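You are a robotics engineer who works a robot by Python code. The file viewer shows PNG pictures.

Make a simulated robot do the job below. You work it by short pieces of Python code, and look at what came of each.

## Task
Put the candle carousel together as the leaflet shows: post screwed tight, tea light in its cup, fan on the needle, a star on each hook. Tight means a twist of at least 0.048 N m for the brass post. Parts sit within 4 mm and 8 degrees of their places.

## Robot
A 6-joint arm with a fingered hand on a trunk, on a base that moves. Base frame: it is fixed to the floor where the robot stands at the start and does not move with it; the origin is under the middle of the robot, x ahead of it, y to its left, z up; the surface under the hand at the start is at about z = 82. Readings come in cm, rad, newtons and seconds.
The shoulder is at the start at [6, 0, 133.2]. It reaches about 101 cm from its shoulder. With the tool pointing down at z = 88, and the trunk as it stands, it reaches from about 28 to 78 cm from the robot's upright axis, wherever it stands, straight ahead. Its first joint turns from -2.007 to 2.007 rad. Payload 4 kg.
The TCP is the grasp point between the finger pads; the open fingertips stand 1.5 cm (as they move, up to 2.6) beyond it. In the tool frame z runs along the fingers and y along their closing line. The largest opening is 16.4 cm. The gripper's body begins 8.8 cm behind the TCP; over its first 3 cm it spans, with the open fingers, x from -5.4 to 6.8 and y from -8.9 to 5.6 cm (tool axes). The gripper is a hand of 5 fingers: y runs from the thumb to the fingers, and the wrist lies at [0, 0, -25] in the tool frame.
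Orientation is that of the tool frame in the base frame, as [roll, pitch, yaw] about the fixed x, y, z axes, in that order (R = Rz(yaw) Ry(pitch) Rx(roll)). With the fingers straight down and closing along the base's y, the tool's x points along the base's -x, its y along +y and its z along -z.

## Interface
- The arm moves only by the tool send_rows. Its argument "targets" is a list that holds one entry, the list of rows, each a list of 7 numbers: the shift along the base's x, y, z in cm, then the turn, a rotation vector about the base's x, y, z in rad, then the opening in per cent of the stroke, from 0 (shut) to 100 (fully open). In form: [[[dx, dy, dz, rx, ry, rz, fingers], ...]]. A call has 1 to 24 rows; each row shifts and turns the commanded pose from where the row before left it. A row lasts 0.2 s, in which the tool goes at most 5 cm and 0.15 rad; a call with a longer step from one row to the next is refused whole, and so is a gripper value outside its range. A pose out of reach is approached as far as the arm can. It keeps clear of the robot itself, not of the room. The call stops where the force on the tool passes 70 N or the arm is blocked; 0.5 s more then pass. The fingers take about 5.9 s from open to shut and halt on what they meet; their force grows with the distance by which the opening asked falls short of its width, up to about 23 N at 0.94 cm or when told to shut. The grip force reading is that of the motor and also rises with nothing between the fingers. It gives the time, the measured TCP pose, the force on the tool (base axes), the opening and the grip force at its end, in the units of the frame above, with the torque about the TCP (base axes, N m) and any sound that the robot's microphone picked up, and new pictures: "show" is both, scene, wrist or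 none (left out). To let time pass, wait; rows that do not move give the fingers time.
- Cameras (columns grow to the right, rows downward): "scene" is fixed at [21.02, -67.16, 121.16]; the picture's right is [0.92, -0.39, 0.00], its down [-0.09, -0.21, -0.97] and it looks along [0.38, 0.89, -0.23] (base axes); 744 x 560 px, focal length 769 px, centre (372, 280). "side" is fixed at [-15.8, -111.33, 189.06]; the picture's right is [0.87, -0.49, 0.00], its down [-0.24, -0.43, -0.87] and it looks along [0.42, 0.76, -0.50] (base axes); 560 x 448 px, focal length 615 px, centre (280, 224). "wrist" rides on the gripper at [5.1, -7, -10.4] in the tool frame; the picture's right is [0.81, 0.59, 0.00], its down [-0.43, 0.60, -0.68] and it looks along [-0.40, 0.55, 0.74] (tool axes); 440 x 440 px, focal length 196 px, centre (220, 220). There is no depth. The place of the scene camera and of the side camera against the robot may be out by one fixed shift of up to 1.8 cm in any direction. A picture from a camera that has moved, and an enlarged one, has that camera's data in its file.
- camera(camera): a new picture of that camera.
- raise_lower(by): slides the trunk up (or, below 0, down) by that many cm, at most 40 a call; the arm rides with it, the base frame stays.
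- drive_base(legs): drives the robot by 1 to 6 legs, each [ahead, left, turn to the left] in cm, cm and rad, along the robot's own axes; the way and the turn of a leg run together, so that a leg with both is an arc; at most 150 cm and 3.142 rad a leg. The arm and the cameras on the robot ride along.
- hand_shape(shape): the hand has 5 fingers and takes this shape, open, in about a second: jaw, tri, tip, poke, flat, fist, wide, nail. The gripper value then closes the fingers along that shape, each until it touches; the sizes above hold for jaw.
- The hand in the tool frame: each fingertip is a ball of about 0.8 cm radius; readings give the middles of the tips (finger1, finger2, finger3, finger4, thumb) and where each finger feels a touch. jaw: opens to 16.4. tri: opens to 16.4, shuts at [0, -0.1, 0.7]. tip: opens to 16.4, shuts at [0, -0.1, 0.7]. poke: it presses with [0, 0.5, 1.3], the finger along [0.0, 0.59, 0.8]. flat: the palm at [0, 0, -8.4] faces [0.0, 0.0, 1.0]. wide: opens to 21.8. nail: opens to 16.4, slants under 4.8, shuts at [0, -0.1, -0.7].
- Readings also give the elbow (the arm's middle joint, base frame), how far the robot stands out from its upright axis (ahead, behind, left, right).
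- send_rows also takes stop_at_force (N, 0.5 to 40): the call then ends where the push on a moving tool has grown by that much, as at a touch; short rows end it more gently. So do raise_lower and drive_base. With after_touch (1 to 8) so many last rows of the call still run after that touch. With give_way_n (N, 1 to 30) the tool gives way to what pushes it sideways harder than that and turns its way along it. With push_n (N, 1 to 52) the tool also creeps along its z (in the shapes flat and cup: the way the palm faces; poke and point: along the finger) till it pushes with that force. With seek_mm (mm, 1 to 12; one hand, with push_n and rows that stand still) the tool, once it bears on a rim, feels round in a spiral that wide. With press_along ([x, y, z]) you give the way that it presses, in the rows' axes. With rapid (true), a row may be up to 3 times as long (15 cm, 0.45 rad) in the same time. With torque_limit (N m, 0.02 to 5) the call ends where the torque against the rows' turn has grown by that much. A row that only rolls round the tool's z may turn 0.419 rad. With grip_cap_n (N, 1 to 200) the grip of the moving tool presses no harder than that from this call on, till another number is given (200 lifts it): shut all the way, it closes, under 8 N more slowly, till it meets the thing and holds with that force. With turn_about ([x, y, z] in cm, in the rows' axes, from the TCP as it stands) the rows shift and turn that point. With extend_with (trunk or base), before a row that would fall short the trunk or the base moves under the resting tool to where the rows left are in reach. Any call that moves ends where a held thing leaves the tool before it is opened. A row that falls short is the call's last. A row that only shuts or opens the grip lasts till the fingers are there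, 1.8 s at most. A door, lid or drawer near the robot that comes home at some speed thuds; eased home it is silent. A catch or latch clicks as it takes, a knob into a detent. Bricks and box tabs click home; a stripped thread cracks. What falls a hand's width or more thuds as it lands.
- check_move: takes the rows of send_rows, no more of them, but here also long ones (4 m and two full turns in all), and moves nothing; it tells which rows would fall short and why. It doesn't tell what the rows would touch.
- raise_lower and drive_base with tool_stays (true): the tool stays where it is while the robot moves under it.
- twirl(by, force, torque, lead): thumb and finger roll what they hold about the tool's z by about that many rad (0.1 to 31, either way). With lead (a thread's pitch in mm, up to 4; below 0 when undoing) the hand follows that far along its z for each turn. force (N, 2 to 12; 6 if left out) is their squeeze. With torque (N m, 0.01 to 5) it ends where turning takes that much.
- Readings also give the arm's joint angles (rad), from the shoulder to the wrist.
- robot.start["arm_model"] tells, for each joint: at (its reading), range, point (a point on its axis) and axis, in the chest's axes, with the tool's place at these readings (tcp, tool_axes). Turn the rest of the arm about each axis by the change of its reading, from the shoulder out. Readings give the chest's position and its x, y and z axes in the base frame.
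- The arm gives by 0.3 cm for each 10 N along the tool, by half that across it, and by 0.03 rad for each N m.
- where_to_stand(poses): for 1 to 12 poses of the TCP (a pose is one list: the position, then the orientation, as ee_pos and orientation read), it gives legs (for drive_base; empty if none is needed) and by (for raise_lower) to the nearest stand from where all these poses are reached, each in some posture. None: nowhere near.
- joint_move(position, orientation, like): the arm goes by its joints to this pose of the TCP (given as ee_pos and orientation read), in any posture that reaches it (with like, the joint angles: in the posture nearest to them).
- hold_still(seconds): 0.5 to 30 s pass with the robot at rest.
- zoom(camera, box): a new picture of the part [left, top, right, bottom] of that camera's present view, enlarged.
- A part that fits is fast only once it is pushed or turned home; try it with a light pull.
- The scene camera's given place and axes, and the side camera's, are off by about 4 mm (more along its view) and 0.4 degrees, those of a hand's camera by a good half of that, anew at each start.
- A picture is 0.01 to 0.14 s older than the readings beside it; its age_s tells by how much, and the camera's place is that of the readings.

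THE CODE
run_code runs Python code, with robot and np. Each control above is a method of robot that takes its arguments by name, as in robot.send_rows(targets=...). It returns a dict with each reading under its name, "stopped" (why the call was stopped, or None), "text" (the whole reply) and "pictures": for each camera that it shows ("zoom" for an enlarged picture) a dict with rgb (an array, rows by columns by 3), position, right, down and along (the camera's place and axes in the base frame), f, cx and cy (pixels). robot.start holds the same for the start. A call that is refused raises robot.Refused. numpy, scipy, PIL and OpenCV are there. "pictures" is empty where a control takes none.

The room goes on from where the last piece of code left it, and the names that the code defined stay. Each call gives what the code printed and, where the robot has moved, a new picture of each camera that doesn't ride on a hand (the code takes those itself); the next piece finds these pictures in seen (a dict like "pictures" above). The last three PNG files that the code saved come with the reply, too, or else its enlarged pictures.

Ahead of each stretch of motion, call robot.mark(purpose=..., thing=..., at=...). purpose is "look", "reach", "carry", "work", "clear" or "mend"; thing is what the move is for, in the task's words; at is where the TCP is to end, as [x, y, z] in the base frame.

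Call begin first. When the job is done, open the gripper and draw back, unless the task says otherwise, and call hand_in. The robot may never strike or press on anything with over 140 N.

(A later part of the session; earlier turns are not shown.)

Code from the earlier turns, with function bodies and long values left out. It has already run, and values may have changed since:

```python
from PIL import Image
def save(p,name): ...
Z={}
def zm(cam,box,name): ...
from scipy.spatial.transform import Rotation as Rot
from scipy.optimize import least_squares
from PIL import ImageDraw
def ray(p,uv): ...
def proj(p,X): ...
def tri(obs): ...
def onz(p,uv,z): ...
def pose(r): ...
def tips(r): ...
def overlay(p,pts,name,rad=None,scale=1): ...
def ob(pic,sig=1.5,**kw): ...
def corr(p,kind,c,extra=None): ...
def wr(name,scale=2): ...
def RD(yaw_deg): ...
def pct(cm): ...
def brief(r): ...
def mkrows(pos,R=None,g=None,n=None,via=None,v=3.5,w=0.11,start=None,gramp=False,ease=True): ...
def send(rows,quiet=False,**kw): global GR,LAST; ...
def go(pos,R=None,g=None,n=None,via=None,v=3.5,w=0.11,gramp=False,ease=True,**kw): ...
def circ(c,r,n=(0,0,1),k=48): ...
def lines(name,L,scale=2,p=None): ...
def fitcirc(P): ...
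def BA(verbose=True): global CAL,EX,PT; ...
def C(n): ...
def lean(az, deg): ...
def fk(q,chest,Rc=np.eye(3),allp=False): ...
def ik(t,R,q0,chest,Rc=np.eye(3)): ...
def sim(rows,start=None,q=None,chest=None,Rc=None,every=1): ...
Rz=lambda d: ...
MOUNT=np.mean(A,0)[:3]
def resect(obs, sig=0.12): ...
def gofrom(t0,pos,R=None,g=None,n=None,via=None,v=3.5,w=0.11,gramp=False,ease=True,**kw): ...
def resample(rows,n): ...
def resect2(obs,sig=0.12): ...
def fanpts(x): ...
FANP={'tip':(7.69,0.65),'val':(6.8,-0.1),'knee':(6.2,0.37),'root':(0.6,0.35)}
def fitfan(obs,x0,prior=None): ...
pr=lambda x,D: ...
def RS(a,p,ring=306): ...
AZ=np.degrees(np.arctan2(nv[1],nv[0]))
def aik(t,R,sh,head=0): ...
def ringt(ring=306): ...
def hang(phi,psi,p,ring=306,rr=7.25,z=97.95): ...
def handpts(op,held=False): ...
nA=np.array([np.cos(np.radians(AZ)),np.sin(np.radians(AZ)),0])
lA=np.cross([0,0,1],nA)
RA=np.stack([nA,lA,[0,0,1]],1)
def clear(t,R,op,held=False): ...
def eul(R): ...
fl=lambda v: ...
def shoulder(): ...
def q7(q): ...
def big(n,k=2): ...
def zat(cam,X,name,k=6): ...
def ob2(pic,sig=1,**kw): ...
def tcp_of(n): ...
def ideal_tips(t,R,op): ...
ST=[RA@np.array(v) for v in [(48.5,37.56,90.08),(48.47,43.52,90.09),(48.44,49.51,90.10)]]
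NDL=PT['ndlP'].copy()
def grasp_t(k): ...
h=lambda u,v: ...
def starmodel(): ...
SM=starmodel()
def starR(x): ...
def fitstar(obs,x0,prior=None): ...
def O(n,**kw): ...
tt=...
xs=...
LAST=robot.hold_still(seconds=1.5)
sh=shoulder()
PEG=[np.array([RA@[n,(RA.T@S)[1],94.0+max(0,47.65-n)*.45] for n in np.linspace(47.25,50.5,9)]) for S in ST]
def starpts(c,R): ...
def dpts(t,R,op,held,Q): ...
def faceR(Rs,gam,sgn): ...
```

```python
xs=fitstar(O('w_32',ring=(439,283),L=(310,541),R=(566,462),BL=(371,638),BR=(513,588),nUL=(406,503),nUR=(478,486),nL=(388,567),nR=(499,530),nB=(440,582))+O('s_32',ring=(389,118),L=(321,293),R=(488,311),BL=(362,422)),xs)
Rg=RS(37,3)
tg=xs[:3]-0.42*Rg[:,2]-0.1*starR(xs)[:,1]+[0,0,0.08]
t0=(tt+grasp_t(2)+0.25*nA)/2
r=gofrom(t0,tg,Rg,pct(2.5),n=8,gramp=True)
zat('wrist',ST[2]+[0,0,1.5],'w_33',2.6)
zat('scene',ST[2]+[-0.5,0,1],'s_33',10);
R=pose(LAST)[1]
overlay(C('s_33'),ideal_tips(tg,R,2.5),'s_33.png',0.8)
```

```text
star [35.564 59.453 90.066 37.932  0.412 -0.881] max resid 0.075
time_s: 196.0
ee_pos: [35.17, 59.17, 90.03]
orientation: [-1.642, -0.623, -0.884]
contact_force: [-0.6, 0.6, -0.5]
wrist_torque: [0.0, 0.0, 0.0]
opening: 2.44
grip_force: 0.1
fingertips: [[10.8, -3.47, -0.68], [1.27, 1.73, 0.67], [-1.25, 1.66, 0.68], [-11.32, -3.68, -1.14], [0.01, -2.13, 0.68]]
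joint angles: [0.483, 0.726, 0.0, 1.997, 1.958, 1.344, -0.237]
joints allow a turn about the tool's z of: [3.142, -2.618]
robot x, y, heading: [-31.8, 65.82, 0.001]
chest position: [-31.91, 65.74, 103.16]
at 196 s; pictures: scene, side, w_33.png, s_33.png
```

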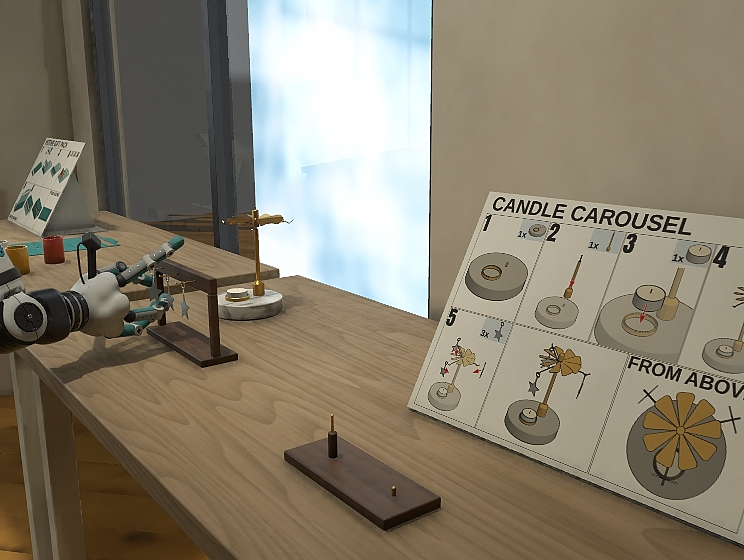

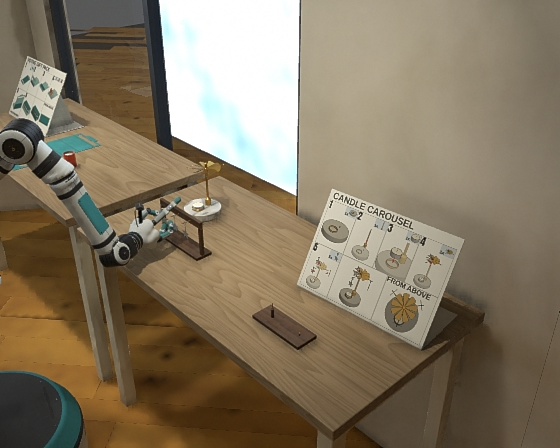

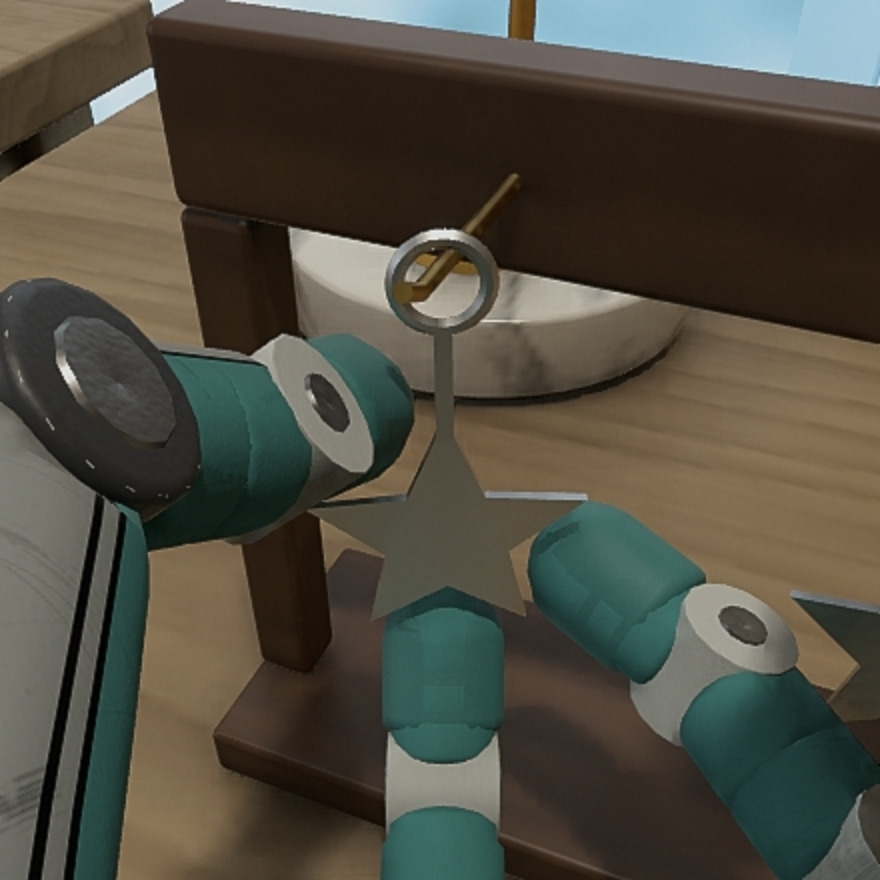

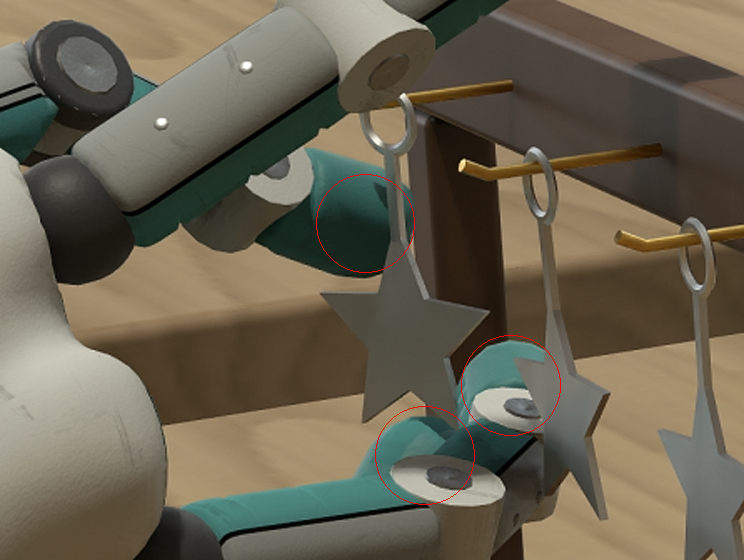

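```python
r=send([[0,0,0.04,0,0,0,pct(2.15)],[0,0,0,0,0,0,pct(2.15)],[0,0,0,0,0,0,pct(1.8)]],grip_cap_n=2.5)
zat('wrist',ST[2]+[0,0,1.5],'w_34',2.6)
zat('scene',ST[2]+[-0.5,0,1],'s_34',10);
```

```text
time_s: 197.5
ee_pos: [35.17, 59.18, 90.05]
orientation: [-1.642, -0.623, -0.885]
contact_force: [0.5, -0.7, -0.1]
mean force: [-0.03, 0.01, 0.12]
wrist_torque: [0.03, -0.03, 0.0]
opening: 1.97
grip_force: 1.9
fingertips: [[11.2, -3.63, -0.99], [1.05, 1.48, 0.59], [-0.95, 1.25, 0.61], [-11.05, -3.55, -0.88], [-0.01, -1.73, 0.6]]
touch: [-, -, -, -, [-0.07, -1.09, 0.34]]
joint angles: [0.482, 0.726, 0.0, 1.997, 1.958, 1.344, -0.237]
joints allow a turn about the tool's z of: [3.142, -2.618]
robot x, y, heading: [-31.8, 65.82, 0.001]
chest position: [-31.92, 65.75, 103.17]
at 198 s; pictures: scene, side, w_34.png, s_34.png
```

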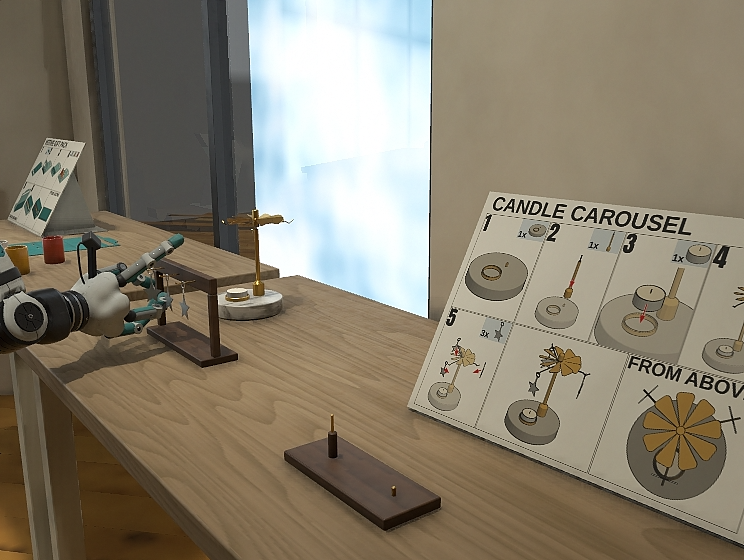

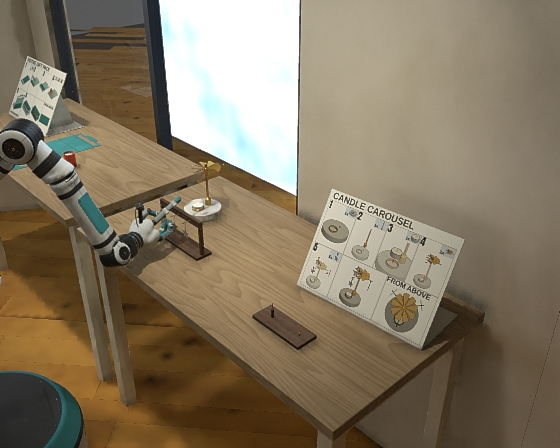

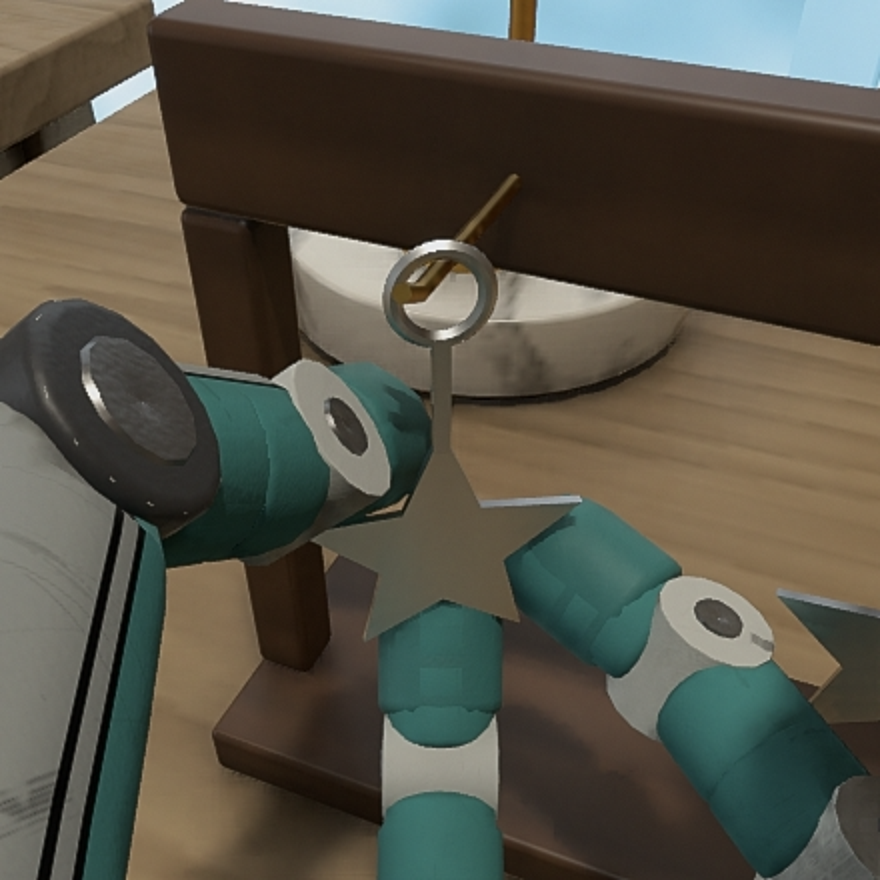

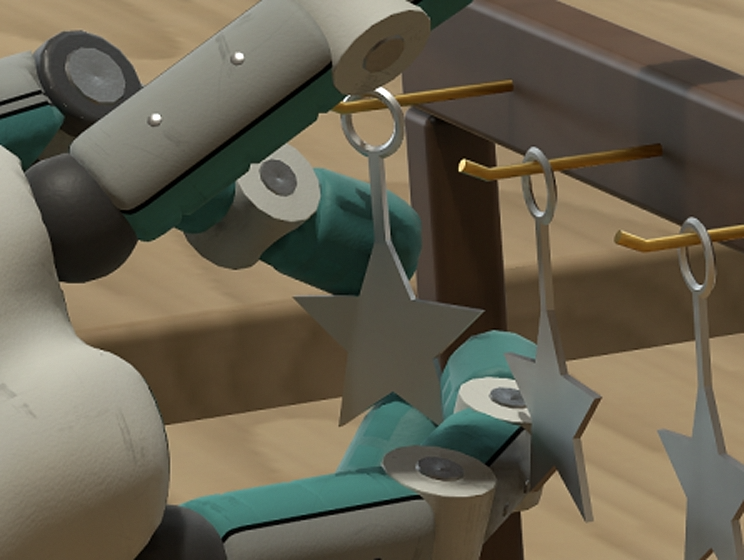

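```python
BOXW=[150,110,310,270]
def wfix(name):
    Z[name]=robot.zoom(camera='wrist',box=BOXW)['pictures']['zoom'];big(name)
wfix('w_35a')
r=robot.hold_still(seconds=2);LAST=r;brief(r)
wfix('w_35b')
zat('scene',ST[2]+[-0.5,0,1],'s_35',10);
```

```text
time_s: 199.7
ee_pos: [35.17, 59.18, 90.04]
orientation: [-1.642, -0.623, -0.885]
contact_force: [0.2, 0.2, 0.2]
mean force: [-0.21, 0.03, -0.05]
wrist_torque: [0.01, 0.0, -0.02]
opening: 1.84
grip_force: 0.1
fingertips: [[11.3, -3.66, -1.12], [1.02, 1.42, 0.79], [-0.95, 1.25, 0.61], [-11.31, -3.66, -1.11], [-0.01, -1.73, 0.6]]
joint angles: [0.482, 0.726, 0.0, 1.997, 1.958, 1.344, -0.237]
robot x, y, heading: [-31.8, 65.82, 0.001]
chest position: [-31.91, 65.75, 103.16]
at 200 s; pictures: scene, side, w_35a.png, w_35b.png, s_35.png
```

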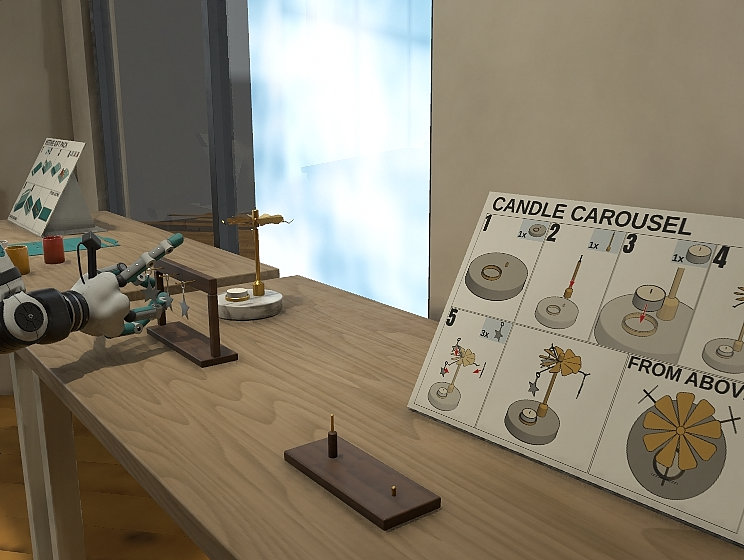

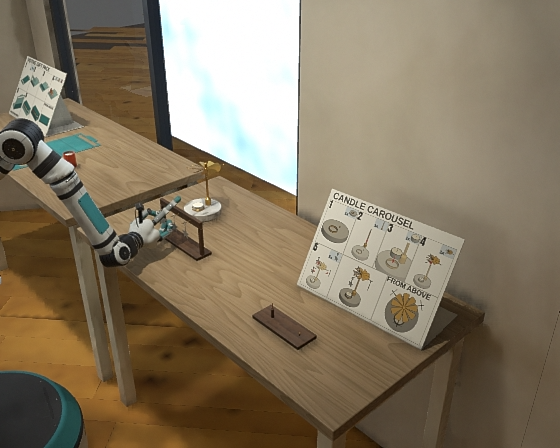

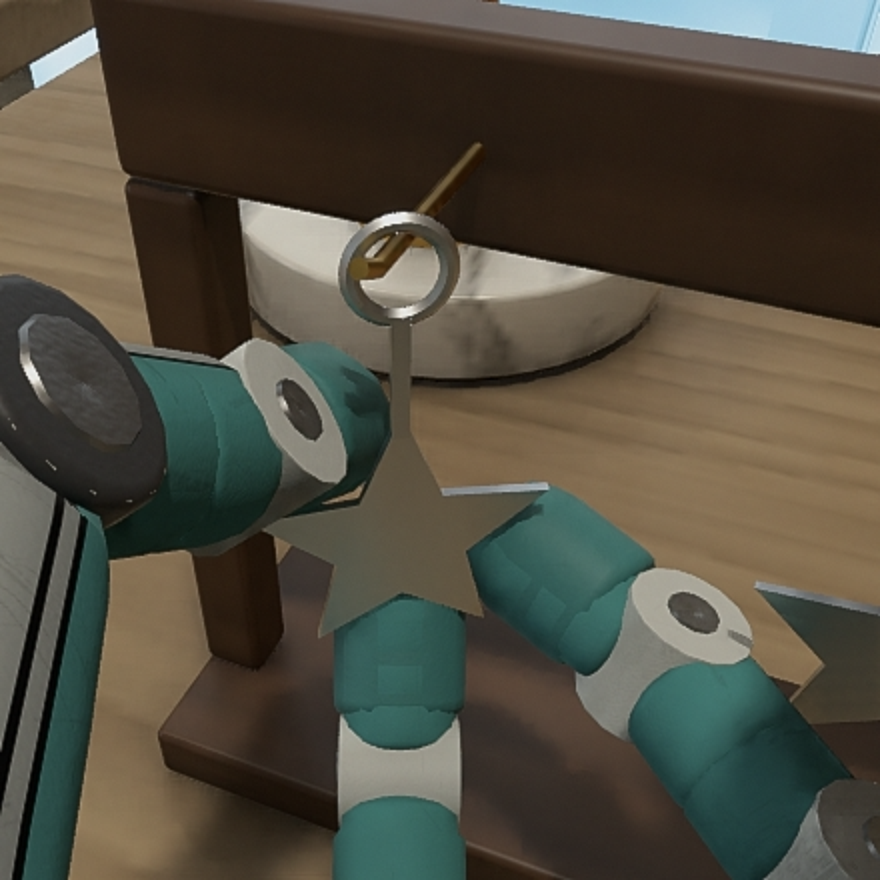

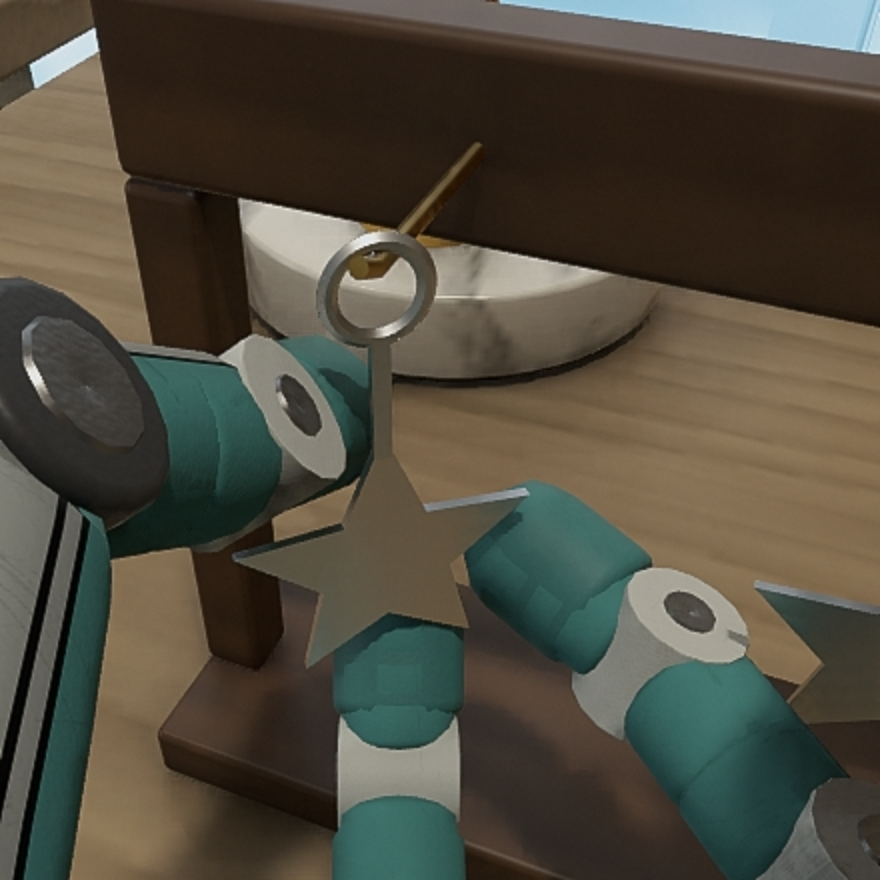

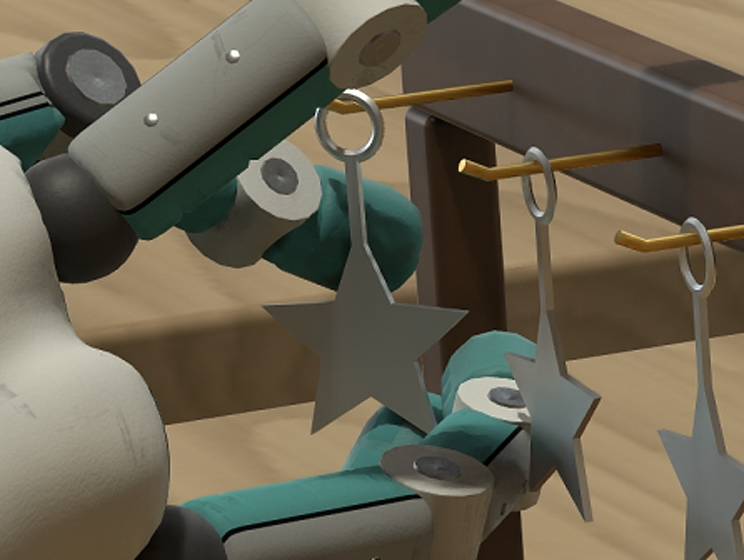

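```python
tt=resect2([('w_35b',PT['peg3'],h(360,267)),('w_35b',PT['root3'],h(478,148))],0.08);print(tt)
xs=fitstar(O('w_35b',ring=(377,288),L=(233,560),R=(528,494),BL=(308,667),BR=(468,627),nUL=(343,527),nUR=(426,512),nL=(322,593),nR=(451,563),nB=(388,614))+O('s_35',ring=(349,125),L=(263,307),R=(467,311),BL=(311,435),BR=(440,438),nB=(371,396)),xs)
print(RA.T@xs[:3])
def jt(w,s,uw,us,Rt):
    X,e=tri([(C(w),h(*uw)),(C(s),us)]);ex=[v for k,v in EX.items() if np.linalg.norm(np.array(k)-Z[w]['position'])<0.12]
    t=Z[w]['position']+(ex[0][:3] if ex else 0)-Rt@MOUNT;return Rt.T@(X-t),e
R=pose(LAST)[1]
print('1.72 knuckle',jt('w_35b','s_35',(83,381),(82,73),R),'distal',jt('w_35b','s_35',(297,405),(279,176),R))
R=Rot.from_euler('xyz',[-1.651,-0.626,-1.287]).as_matrix()
print('2.4 knuckle',jt('w_29','s_29',(68,362),(160,51),R),'distal',jt('w_29','s_29',(296,392),(258,131),R))
R=Rot.from_euler('xyz',[-3.139,0.001,1.952]).as_matrix()
print('0.86 knuckle',jt('w_4','s_5b',(360,388),(268,128),R),'distal',jt('w_4','s_5b',(428,389),(331,203),R))
print('outer held',jt('w_4','s_5b',(738,267),(146,67),R),jt('w_4','s_5b',(714,139),(119,164),R))
```

```text
resid [-0.02  -0.     0.001 -0.   ] shift [-0.05   0.065  0.004  0.     0.     0.   ]
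[35.24  59.111 90.201]
star [34.929 59.251 90.079 54.496  0.405 -1.054] max resid 0.055
[47.759 49.494 90.079]
1.72 knuckle (array([ 0.918, -5.088, -4.106]), [0.04, 0.04]) distal (array([ 0.647, -2.836, -1.167]), [0.01, 0.01])
2.4 knuckle (array([-0.116, -5.337, -2.35 ]), [0.11, 0.11]) distal (array([ 0.723, -3.509, -1.34 ]), [0.0, 0.0])
0.86 knuckle (array([ 0.257, -3.697, -3.444]), [0.36, 0.36]) distal (array([ 0.302, -1.445, -0.902]), [0.34, 0.34])
outer held (array([ 6.799, -3.175, -4.867]), [0.02, 0.02]) (array([ 8.034, -3.551, -1.732]), [0.0, 0.0])
at 200 s; pictures: none, as the robot has not moved
```

```python
from functools import lru_cache
@lru_cache(None)
def handpts(op,held=False):
    P=[];rho=op/2+.8
    def chain(az,c):
        u=np.array([np.cos(np.radians(az)),np.sin(np.radians(az)),0]);rad=[.85,.92,1.0,1.0]
        for j,(a,b) in enumerate(zip(c[:-1],c[1:])):
            for s in np.linspace(0,1,6): q=np.array(a)*(1-s)+np.array(b)*s;P.append([*(u*q[0]+[0,0,q[1]]),rad[j]*(1-s)+rad[j+1]*s])
    for az in (54,126,270): chain(az,[(rho,.66),(2.25+.8*(rho-.86),-1.15),(4.7+.35*(rho-.86),-4.0),(4.5,-8.5)])
    for az in (342,198): chain(az,[(9.4,.45),(8.75,-1.73),(7.45,-4.87),(4.5,-8.5)] if held else [(11.85,-1.1),(10.5,-2.9),(8.2,-5.5),(4.5,-8.5)])
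    for z in (-9,-11,-12.9):
        for a in np.radians(np.arange(0,360,15)): P.append([5*np.cos(a),5*np.sin(a),z,.6])
    for z in (-16,-19,-22): P.append([0,0,z,4])
    P.append([0,0,-25,5.2]);P.append([5.4,-7.5,-11,1.9]);return np.array(P)
def drawhand(n,t,R,op,held=False,scale=1):
    p=C(n);im=Image.fromarray(p['rgb']);im=im.resize((im.width*scale,im.height*scale),Image.BICUBIC);d=ImageDraw.Draw(im);H=handpts(op,held)
    for q in H[[i for i in range(90) if i%6==0]]:
        X=t+R@q[:3];u=proj(p,X)*scale;rr=q[3]*p['f']/((X-p['position'])@p['along'])*scale;d.ellipse([u[0]-rr,u[1]-rr,u[0]+rr,u[1]+rr],outline='red')
    im.save(n+'_h.png')
drawhand('s_5b',np.array([55.85,71.55,96.6]),Rot.from_euler('xyz',[-3.139,0.001,1.952]).as_matrix(),0.15,True)
drawhand('s_21c',np.array([46.45,5.9,92.45]),Rot.from_euler('xyz',[3.138,0.003,2.602]).as_matrix(),2.6,False)
bc=(PT['bNF']+PT['bNB']+PT['bFF']+PT['bFB'])/4;print(RA.T@bc,RA.T@PT['root3'])
print('beam bottom',[RA.T@(lambda o,d:o+d*(50.47-o@nA)/(d@nA))(*ray(C('w_28b'),h(*uv))) for uv in [(600,259),(600,72),(76,72),(113,260),(200,260)]])
bcn=RA@[51.07,43.53,0]
BOX=[(bcn+[0,0,94.1],[.6,11,1.1]),(bcn+[0,0,88]+10.4*lA,[.6,.6,5]),(bcn+[0,0,88]-10.4*lA,[.6,.6,5]),(np.r_[(PT['fNF']+PT['fFB'])[:2]/2,82.5],[3,11,.6])]
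def search(piv,others,taus):
  out=[]
  for tau in taus:
    for sw in (-10,0,10,20):
      Rs=Rot.from_euler('ZY',[AZ+tau,-sw],degrees=True).as_matrix();c=piv-Rs@[0,0,4.0]
      for gam in range(-60,61,5):
        for sgn in (1,-1):
            R=faceR(Rs,gam,sgn);t=c-(.66+0.2)*R[:,2]
            c1=np.minimum(clear(t,R,1.6),clear(t,R,0,True));dp=dpts(t,R,0,False,np.vstack(PEG));ds=dpts(t,R,1.6,False,np.vstack([starpts(ST[j],RA) for j in others])) if others else 9
            m=min(c1[0],c1[3],dp,ds)
            if m>-0.1: out.append((round(float(m),2),tau,sw,gam,sgn,np.round([c1[0],c1[3],dp,ds],1),aik(t,R,sh)))
  out.sort(key=lambda o:-o[0]);return out
for tau in (41,50,58):
    for o in search(xs[:3]+[0,0,4],[0,1],[tau])[:7]: print(o)
```

```text
[51.095 43.596 95.156] [50.463 49.516 94.004]
beam bottom [array([50.47 , 47.779, 92.856]), array([50.47, 48.01, 95.11]), array([50.47 , 54.407, 95.072]), array([50.47 , 54.408, 92.796]), array([50.47 , 53.221, 92.805])]
(0.34, 41, 10, -50, -1, array([0.3, 0.7, 1.3, 2.5]), array([-0.075,  0.331,  2.125, -1.833,  0.433, -2.257]))
(0.31, 41, 0, -45, -1, array([0.3, 0.7, 1.1, 2.3]), array([-0.091,  0.349,  2.035, -1.363,  0.491, -2.83 ]))
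(0.23, 41, 10, -45, -1, array([0.2, 1.5, 1.2, 2.5]), array([-0.049,  0.319,  2.088, -1.571,  0.349, -2.536]))
(0.22, 41, -10, -45, -1, array([0.5, 0.2, 1.1, 2.2]), array([-0.13 ,  0.39 ,  1.98 , -1.273,  0.641, -3.009]))
(0.22, 41, -10, -40, -1, array([0.2, 1. , 1. , 2.1]), array([-0.111,  0.394,  1.926, -1.072,  0.645,  3.072]))
(0.15, 41, 20, -60, -1, array([0.1, 0.5, 1.6, 2.9]), array([-0.1  ,  0.373,  2.21 , -2.303,  0.637, -1.637]))
(0.14, 41, 20, -55, -1, array([0.1, 1.2, 1.5, 2.9]), array([-0.069,  0.34 ,  2.194, -2.273,  0.505, -1.698]))
(1.05, 50, -10, -40, -1, array([1. , 1. , 1.1, 1.8]), array([-0.073,  0.352,  1.99 , -1.139,  0.509,  2.991]))
(0.93, 50, 0, -40, -1, array([0.9, 1.5, 1.1, 2. ]), array([-0.021,  0.317,  2.034, -1.119,  0.339,  3.049]))
(0.85, 50, 10, -45, -1, array([0.8, 1.5, 1.2, 2.4]), array([ 0.011,  0.293,  2.126, -1.845,  0.208, -2.42 ]))
(0.78, 50, -10, -35, -1, array([0.8, 1.9, 1.1, 1.8]), array([-0.058,  0.366,  1.927, -0.9  ,  0.549,  2.753]))
(0.75, 50, 10, -40, -1, array([0.8, 2.3, 1.2, 2.3]), array([ 0.033,  0.294,  2.075, -1.13 ,  0.164,  3.136]))
(0.71, 50, 10, -50, -1, array([0.9, 0.7, 1.3, 2.5]), array([-0.011,  0.301,  2.171, -2.195,  0.314, -2.055]))
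(0.7, 50, 0, -45, -1, array([1.1, 0.7, 1.2, 2.1]), array([-0.039,  0.313,  2.089, -1.513,  0.348, -2.833]))
(1.27, 58, 10, -45, -1, array([1.3, 1.5, 1.3, 2.3]), array([ 0.069,  0.281,  2.144, -2.509,  0.1  , -1.9  ]))
(1.22, 58, 10, -40, -1, array([1.2, 2.3, 1.2, 2.2]), array([ 0.084,  0.285,  2.088, -0.405,  0.059,  2.27 ]))
(1.2, 58, -10, -30, -1, array([1.2, 2.8, 1.2, 1.5]), array([-0.014,  0.361,  1.898, -0.666,  0.521,  2.386]))
(1.19, 58, 0, -35, -1, array([1.3, 2.4, 1.2, 1.9]), array([ 0.037,  0.311,  1.999, -0.604,  0.29 ,  2.392]))
(1.18, 58, 0, -40, -1, array([1.5, 1.5, 1.2, 1.9]), array([ 0.025,  0.297,  2.063, -1.065,  0.218,  2.857]))
(1.15, 58, -10, -35, -1, array([1.5, 1.9, 1.2, 1.6]), array([-0.023,  0.337,  1.969, -0.884,  0.439,  2.603]))
(1.14, 58, 0, -30, -1, array([1.1, 3.2, 1.2, 1.8]), array([ 0.048,  0.334,  1.93 , -0.362,  0.395,  2.147]))
at 200 s; pictures: s_5b_h.png, s_21c_h.png
```

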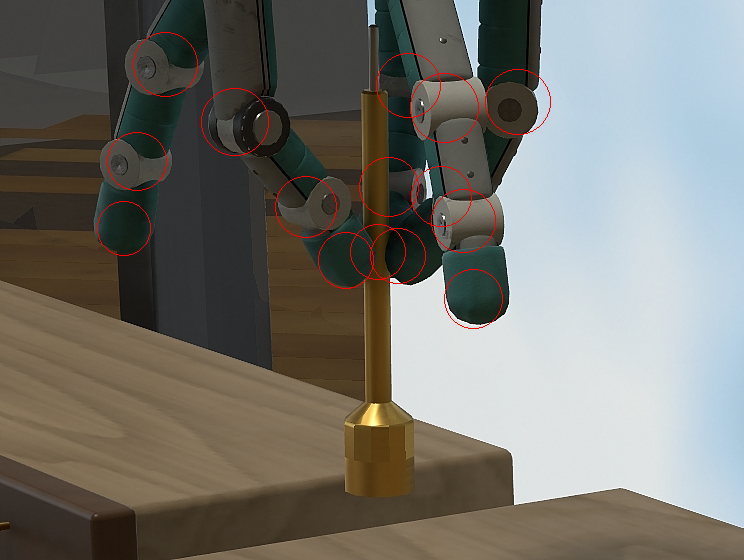

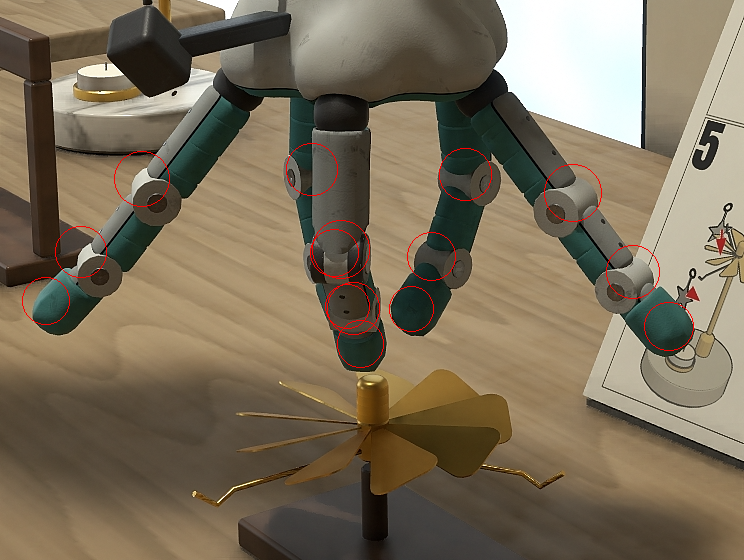

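```python
@lru_cache(None)
def handpts(op,held=False):
    P=[];rho=op/2+.8
    def chain(az,c):
        u=np.array([np.cos(np.radians(az)),np.sin(np.radians(az)),0]);rad=[.85,.92,1.0,1.0]
        for j,(a,b) in enumerate(zip(c[:-1],c[1:])):
            for s in np.linspace(0,1,6): q=np.array(a)*(1-s)+np.array(b)*s;P.append([*(u*q[0]+[0,0,q[1]]),rad[j]*(1-s)+rad[j+1]*s])
    for az in (54,126,270): chain(az,[(rho,.66),(2.25+.85*(rho-.86),-1.1),(4.55+.45*(rho-.86),-3.9),(4.5,-8.5)])
    for az in (342,198): chain(az,[(9.4,.45),(8.75,-1.73),(7.45,-4.87),(4.5,-8.5)] if held else [(11.8,-1.0),(10.2,-2.6),(7.9,-5.1),(4.5,-8.5)])
    for z in (-9,-11,-12.9):
        for a in np.radians(np.arange(0,360,15)): P.append([5*np.cos(a),5*np.sin(a),z,.6])
    for z in (-16,-19,-22): P.append([0,0,z,4])
    P.append([0,0,-25,5.2]);P.append([5.4,-7.5,-11,1.9]);return np.array(P)
def er(phi): return np.array([np.cos(np.radians(phi)),np.sin(np.radians(phi)),0])
ez=np.array([0,0,1.]);ZM=97.77
def hookline(phi):
    c=np.r_[NDL[:2],ZM];K=[c+er(phi)*FANP[k][0]+ez*FANP[k][1] for k in ('tip','val','knee','root')]
    return np.vstack([np.linspace(K[0],K[1],5),np.linspace(K[1],K[2],4),np.linspace(K[2],K[3],14)])
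def fanclear(t,R,op,held,phi):
    H=handpts(op,held);X=H[:,:3]@R.T+t;rr=np.linalg.norm(X[:,:2]-NDL[:2],axis=1)
    bl=(np.hypot(np.maximum(rr-5.3,0),np.maximum(np.abs(X[:,2]-(ZM+1.3))-0.7,0))-H[:,3]).min()
    hb=(np.hypot(np.maximum(rr-.6,0),np.maximum(X[:,2]-(ZM+3.25),0))-H[:,3]).min()
    return np.array([bl,hb,dpts(t,R,op,held,np.vstack([hookline(phi+k) for k in (0,120,240)]))])
def starori(phi,tw,tilt,roll): return Rot.from_euler('ZYX',[phi+180+tw,tilt,roll],degrees=True).as_matrix()
GAM=-38
Rrel=faceR(np.eye(3),GAM,-1); trel=-(0.76)*Rrel[:,2]   # tool in the star's frame
def tool_for(ringpos,Rs): return ringpos-Rs@SM['ring']+Rs@trel,Rs@Rrel
phi=250;HL=hookline(phi);dw=(HL[4]-HL[0]);dw/=np.linalg.norm(dw)
out=[]
for tw in range(10,50,5):
  for tilt in (0,10,20,30):
    for roll in (-30,-20,-10,0,10):
        Rs=starori(phi,tw,tilt,roll);t,R=tool_for(HL[3]-0.15*ez,Rs)
        c=np.minimum(fanclear(t,R,0,True,phi),fanclear(t,R,2.0,False,phi));al=np.degrees(np.arccos(Rs[:,0]@dw))
        if c.min()>0.7: out.append((round(al),tw,tilt,roll,round(np.degrees(np.arccos(Rs[2,2]))),np.round(c,1),round(clear(t,R,2.,False)[0],1),round(np.degrees(np.arcsin(-R[2,2]))),round(np.degrees(np.arctan2(R[1,2],R[0,2])))))
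print('wire angle, twist, tilt, roll, off-vertical, clearances, rack, tool pitch, tool az')
for o in sorted(out,key=lambda o:o[0]+o[4]*0.4)[:30]: print(o)
```

```text
wire angle, twist, tilt, roll, off-vertical, clearances, rack, tool pitch, tool az
(22, 10, 20, -30, 36, array([0.9, 1.3, 0.8]), np.float64(2.7), 21, -18)
(24, 15, 20, -30, 36, array([1. , 1.1, 0.8]), np.float64(2.4), 21, -13)
(26, 20, 20, -30, 36, array([1. , 0.9, 0.8]), np.float64(2.0), 21, -8)
(33, 15, 10, -20, 22, array([0.8, 2.2, 0.9]), np.float64(3.3), 31, -11)
(31, 10, 10, -30, 31, array([1.3, 2.4, 0.9]), np.float64(2.6), 22, -14)
(35, 20, 10, -20, 22, array([0.9, 1.9, 0.9]), np.float64(3.1), 31, -6)
(33, 15, 10, -30, 31, array([1.5, 2.2, 0.9]), np.float64(2.4), 22, -9)
(37, 25, 10, -20, 22, array([0.9, 1.6, 1. ]), np.float64(2.9), 31, -1)
(35, 20, 10, -30, 31, array([1.6, 2. , 1. ]), np.float64(2.1), 22, -4)
(40, 30, 10, -20, 22, array([0.9, 1.3, 1. ]), np.float64(2.8), 31, 4)
(37, 25, 10, -30, 31, array([1.8, 1.7, 1. ]), np.float64(2.0), 22, 1)
(43, 35, 10, -20, 22, array([0.9, 0.9, 1. ]), np.float64(2.8), 31, 9)
(40, 30, 10, -30, 31, array([1.8, 1.5, 1. ]), np.float64(1.9), 22, 6)
(42, 15, 0, -30, 30, array([0.7, 2.5, 1.1]), np.float64(2.3), 22, -5)
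(43, 35, 10, -30, 31, array([1.8, 1.2, 1. ]), np.float64(1.9), 22, 11)
(44, 20, 0, -30, 30, array([0.9, 2.7, 1.1]), np.float64(2.1), 22, 0)
(49, 30, 0, -20, 20, array([0.9, 2.3, 1.1]), np.float64(2.8), 32, 10)
(46, 25, 0, -30, 30, array([1.1, 2.8, 1.1]), np.float64(2.0), 22, 5)
(46, 40, 10, -30, 31, array([1.8, 0.9, 1.1]), np.float64(1.9), 22, 16)
(51, 35, 0, -20, 20, array([1.2, 1.9, 1.2]), np.float64(2.8), 32, 15)
(49, 30, 0, -30, 30, array([1.2, 2.5, 1.2]), np.float64(2.0), 22, 10)
(54, 40, 0, -20, 20, array([1.4, 1.5, 1.2]), np.float64(2.9), 32, 20)
(51, 35, 0, -30, 30, array([1.4, 2.2, 1.2]), np.float64(2.0), 22, 15)
(57, 45, 0, -20, 20, array([1.4, 1. , 1.2]), np.float64(3.0), 32, 25)
(54, 40, 0, -30, 30, array([1.6, 1.9, 1.2]), np.float64(2.0), 22, 20)
(57, 45, 0, -30, 30, array([1.8, 1.6, 1.3]), np.float64(2.1), 22, 25)
at 200 s; pictures: none, as the robot has not moved
```

```python
def chest(): return np.array(LAST['chest position']),np.array(LAST['chest axes']).T
def branch(t,R):
    q=aik(t,R,shoulder())
    if q[3]<0: q=q*[1,1,1,1,-1,1]+[0,0,0,np.pi,0,np.pi];q[5]=(q[5]+np.pi)%(2*np.pi)-np.pi
    return ik(t,R,q7(q),*chest())[0]
def jpath(poses,n,g,rounds=3,t0=None,wts=None):
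    tc,Rc=pose(LAST); tc=tc if t0 is None else t0
    Q=np.array([ik(tc,Rc,LAST['joint angles'],*chest())[0]]+[branch(*p) for p in poses])
    for _ in range(rounds if len(Q)>2 else 0):
        P=[Q[0]]
        for i in range(len(Q)-1):
            if i>0: P.append(.75*Q[i]+.25*Q[i+1])
            if i<len(Q)-2: P.append(.25*Q[i]+.75*Q[i+1])
        Q=np.array(P+[Q[-1]])
    Q=np.vstack([np.linspace(Q[i],Q[i+1],6)[:-1] for i in range(len(Q)-1)]+[Q[-1:]])
    F=[fk(q,*chest()) for q in Q]
    s=np.r_[0,np.cumsum([np.hypot(np.linalg.norm(b[0]-a[0])/4,Rot.from_matrix(b[1]@a[1].T).magnitude()/0.15) for a,b in zip(F[:-1],F[1:])])]
    k=(np.arange(n)+.5)/n;wv=np.minimum(1,np.minimum(k,1-k)/0.22);u=np.r_[0,np.cumsum(wv)]/wv.sum()
    Qs=np.stack([np.interp(u*s[-1],s,Q[:,i]) for i in range(7)],1);F=[fk(q,*chest()) for q in Qs]
    F[0]=(tc,Rc);F[-1]=poses[-1]
    gs=np.broadcast_to(g,n)
    return [[*fl(b[0]-a[0]),*fl(Rot.from_matrix(b[1]@a[1].T).as_rotvec()),float(gg)] for a,b,gg in zip(F[:-1],F[1:],gs)],F,Qs
Rs3=Rot.from_euler('Z',AZ+50,degrees=True).as_matrix()
Rg=Rs3@Rrel; tg=xs[:3]+Rs3@trel+0.1*Rg[:,1]
t,R=tt,pose(LAST)[1]
mid=(Rot.from_matrix(R)*Rot.from_rotvec(0.5*(Rot.from_matrix(R).inv()*Rot.from_matrix(Rg)).as_rotvec())).as_matrix()
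mS=starR(xs)[:,0]
poses=[(t-4.5*(mS+R[:,2])/2+0.3*starR(xs)[:,1],R),(t-7*nA+1.5*lA+[0,0,6],mid),(tg-6*Rg[:,2]-1*nA,Rg),(tg-3.5*Rg[:,2],Rg)]
rows,F,Qs=jpath(poses,22,[pct(2.8)]*6+[pct(2.0)]*16,t0=tt)
SP=[starpts(ST[0],RA),starpts(ST[1],RA),starpts(xs[:3],starR(xs))]
for (a,b),q,w in zip(F[1:],Qs[1:],rows):
    op=round(w[6]*.164,1);print(a,q[4:],clear(a,b,op)[[0,3]],np.round([dpts(a,b,op,False,s) for s in SP[1:]+[np.vstack(PEG)]],2),round(np.linalg.norm(w[3:6]),3))
for d in (3,2.5,2,1.5,1,.5,0): a=tg-d*Rg[:,2];print(d,clear(a,Rg,2.)[[0,3]],np.round([dpts(a,Rg,2.,False,s) for s in SP[1:]+[np.vstack(PEG)]],2))
print(robot.check_move(targets=[rows])['text'])
```

```text
[35.066 58.937 90.207] [ 1.955  1.34  -0.233] [1.827 2.338] [0.07 0.06 0.89] 0.0
[34.538 58.423 90.225] [ 1.942  1.347 -0.234] [2.412 2.357] [ 0.38 -0.08  1.  ] 0.0
[33.638 57.619 90.293] [ 1.918  1.355 -0.236] [3.414 2.44 ] [0.86 0.51 1.37] 0.004
[32.746 57.223 90.688] [ 1.892  1.314 -0.226] [4.136 3.019] [1.3  1.3  1.61] 0.044
[32.414 57.634 91.299] [ 1.879  1.224 -0.205] [4.048 3.969] [1.66 1.22 1.43] 0.077
[32.137 58.165 91.952] [ 1.873  1.123 -0.181] [3.97  5.003] [2.2  1.23 1.46] 0.083
[31.766 58.629 92.629] [ 1.869  1.019 -0.156] [4.167 5.971] [3.23 1.34 1.67] 0.082
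[31.266 58.986 93.346] [ 1.866  0.914 -0.131] [4.562 6.533] [4.12 1.76 1.85] 0.082
[30.88  59.124 93.933] [ 1.871  0.803 -0.113] [4.969 6.885] [4.78 2.09 1.92] 0.085
[30.664 59.06  94.41 ] [ 1.884  0.689 -0.104] [5.091 7.06 ] [5.17 2.41 2.14] 0.087
[30.605 58.851 94.815] [ 1.906  0.572 -0.105] [5.102 7.125] [5.19 2.7  2.41] 0.087
[30.684 58.57  95.162] [ 1.935  0.453 -0.114] [5.008 7.117] [5.09 2.56 2.53] 0.087
[30.876 58.297 95.442] [ 1.973  0.331 -0.133] [4.812 7.052] [4.93 2.34 2.27] 0.088
[31.146 58.127 95.621] [ 2.02   0.204 -0.161] [4.516 6.923] [4.75 2.04 1.95] 0.088
[31.451 58.172 95.643] [ 2.076  0.074 -0.199] [4.134 6.707] [4.58 1.66 1.59] 0.088
[31.62  58.5   95.537] [ 2.137 -0.058 -0.243] [3.827 6.462] [4.63 1.37 1.36] 0.088
[31.498 59.074 95.394] [ 2.196 -0.187 -0.285] [3.776 6.285] [5.03 1.46 1.54] 0.086
[31.225 59.786 95.182] [ 2.246 -0.3   -0.32 ] [3.864 6.13 ] [5.62 1.87 2.05] 0.077
[31.152 60.391 94.807] [ 2.276 -0.381 -0.34 ] [3.791 5.846] [5.99 2.14 2.02] 0.058
[31.814 60.476 94.085] [ 2.272 -0.399 -0.334] [3.093 5.161] [5.47 1.49 1.27] 0.019
[32.359 60.369 93.6  ] [ 2.26  -0.393 -0.323] [2.588 4.678] [4.81 1.01 0.84] 0.0
[32.538 60.333 93.436] [ 2.256 -0.391 -0.32 ] [2.423 4.514] [4.58 0.89 0.75] 0.0
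3 [2.187 4.12 ] [4.13 0.82 0.78]
2.5 [1.951 3.726] [3.68 0.8  0.87]
2 [1.715 3.332] [3.25 0.69 1.  ]
1.5 [1.48  2.938] [2.83 0.66 1.15]
1 [1.245 2.544] [2.44 0.63 1.33]
0.5 [1.01 2.15] [2.07 0.52 1.53]
0 [0.774 1.756] [1.75 0.49 1.74]
every row is in reach
fingertips at the last pose, as now bent (base frame): [[41.5, 60.1, 101.2], [32.9, 58.6, 93.4], [31.5, 59.5, 92.2], [25.5, 67.9, 87.2], [33.6, 61.8, 92.8]]
at 200 s; pictures: scene, side
```

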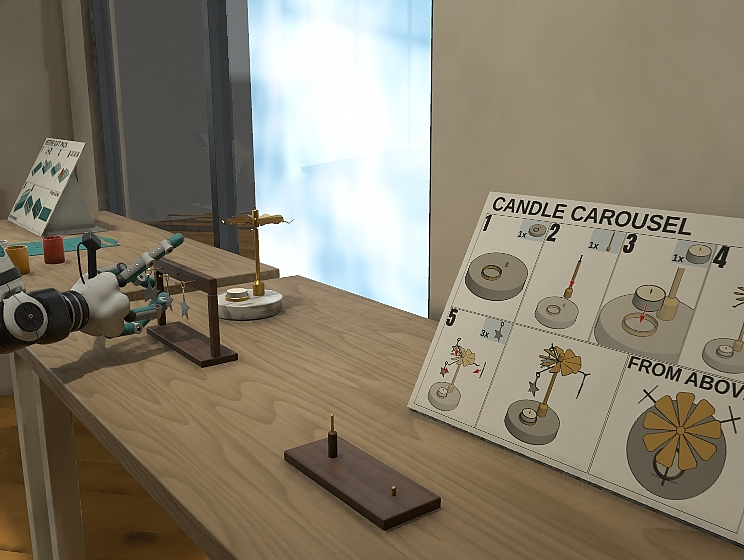

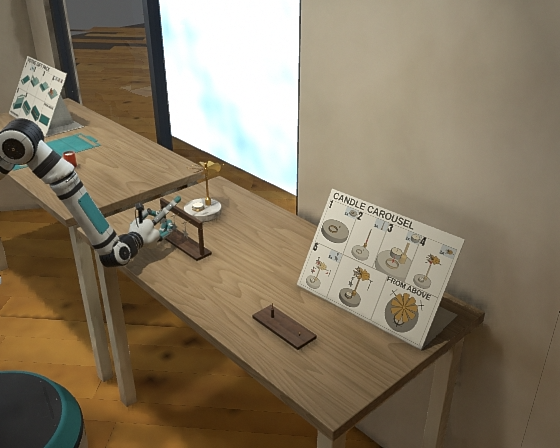

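```python
t,R=tt,pose(LAST)[1]
off=xs[:3]-t; off-=R[:,2]*(off@R[:,2]); lft=np.cross(ez,R[:,2]); off-=0.08*lft; print(off)
t1=t+off
poses=[(t1-5*R[:,2],R),(t-7*nA+1.5*lA+[0,0,6],mid),(tg-6.5*Rg[:,2]-1*nA,Rg),(tg-3.8*Rg[:,2],Rg)]
rows,F,Qs=jpath(poses,22,[pct(3.3)]*5+[pct(2.0)]*17,t0=t1)
print([round(dpts(t1+0.08*lft-d*R[:,2],R,3.3,False,SP[2]),2) for d in np.arange(0,3,.25)])
print([round(dpts(a,b,round(w[6]*.164,1),False,SP[2]),2) for (a,b),w in zip(F[1:],rows)])
robot.mark(purpose='mend',thing='first star',at=fl(tg))
r=send([[*fl(off),0,0,0,pct(3.3)],[0,0,0,0,0,0,pct(3.3)],[0,0,0,0,0,0,pct(3.3)]],quiet=True);print(r['opening'])
assert r['opening']>3.0
r=send(rows)
wr('w_36')
zat('wrist',xs[:3]+[0,0,1.8],'w_36b',2.4)
zat('scene',ST[2]+[-1,0,2],'s_36',8);
```

```text
[-0.138  0.171 -0.131]
[np.float64(0.53), np.float64(0.48), np.float64(0.46), np.float64(0.43), np.float64(0.39), np.float64(0.38), np.float64(0.43), np.float64(0.51), np.float64(0.63), np.float64(0.74), np.float64(0.87), np.float64(1.02)]
[np.float64(0.45), np.float64(0.33), np.float64(0.76), np.float64(1.65), np.float64(1.81), np.float64(1.69), np.float64(1.62), np.float64(1.98), np.float64(2.29), np.float64(2.55), np.float64(2.83), np.float64(2.66), np.float64(2.44), np.float64(2.18), np.float64(1.85), np.float64(1.63), np.float64(1.77), np.float64(2.22), np.float64(2.45), np.float64(1.66), np.float64(1.12), np.float64(0.98)]
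3.25
time_s: 205.4
ee_pos: [32.2, 60.56, 93.65]
orientation: [3.141, -0.665, -0.461]
contact_force: [-0.2, -0.2, -0.1]
wrist_torque: [-0.02, 0.01, 0.03]
opening: 2.06
grip_force: 0.1
fingertips: [[11.16, -3.6, -0.96], [1.06, 1.38, 0.56], [-0.99, 1.3, 0.6], [-11.2, -3.77, -1.04], [0.08, -1.83, 0.51]]
joint angles: [-0.035, 0.213, 0.0, 2.07, 2.258, -0.387, -0.323]
joints allow a turn about the tool's z of: [3.316, -2.618]
robot x, y, heading: [-31.8, 65.82, 0.001]
chest position: [-31.96, 65.9, 103.09]
at 205 s; pictures: scene, side, w_36.png, w_36b.png, s_36.png
```

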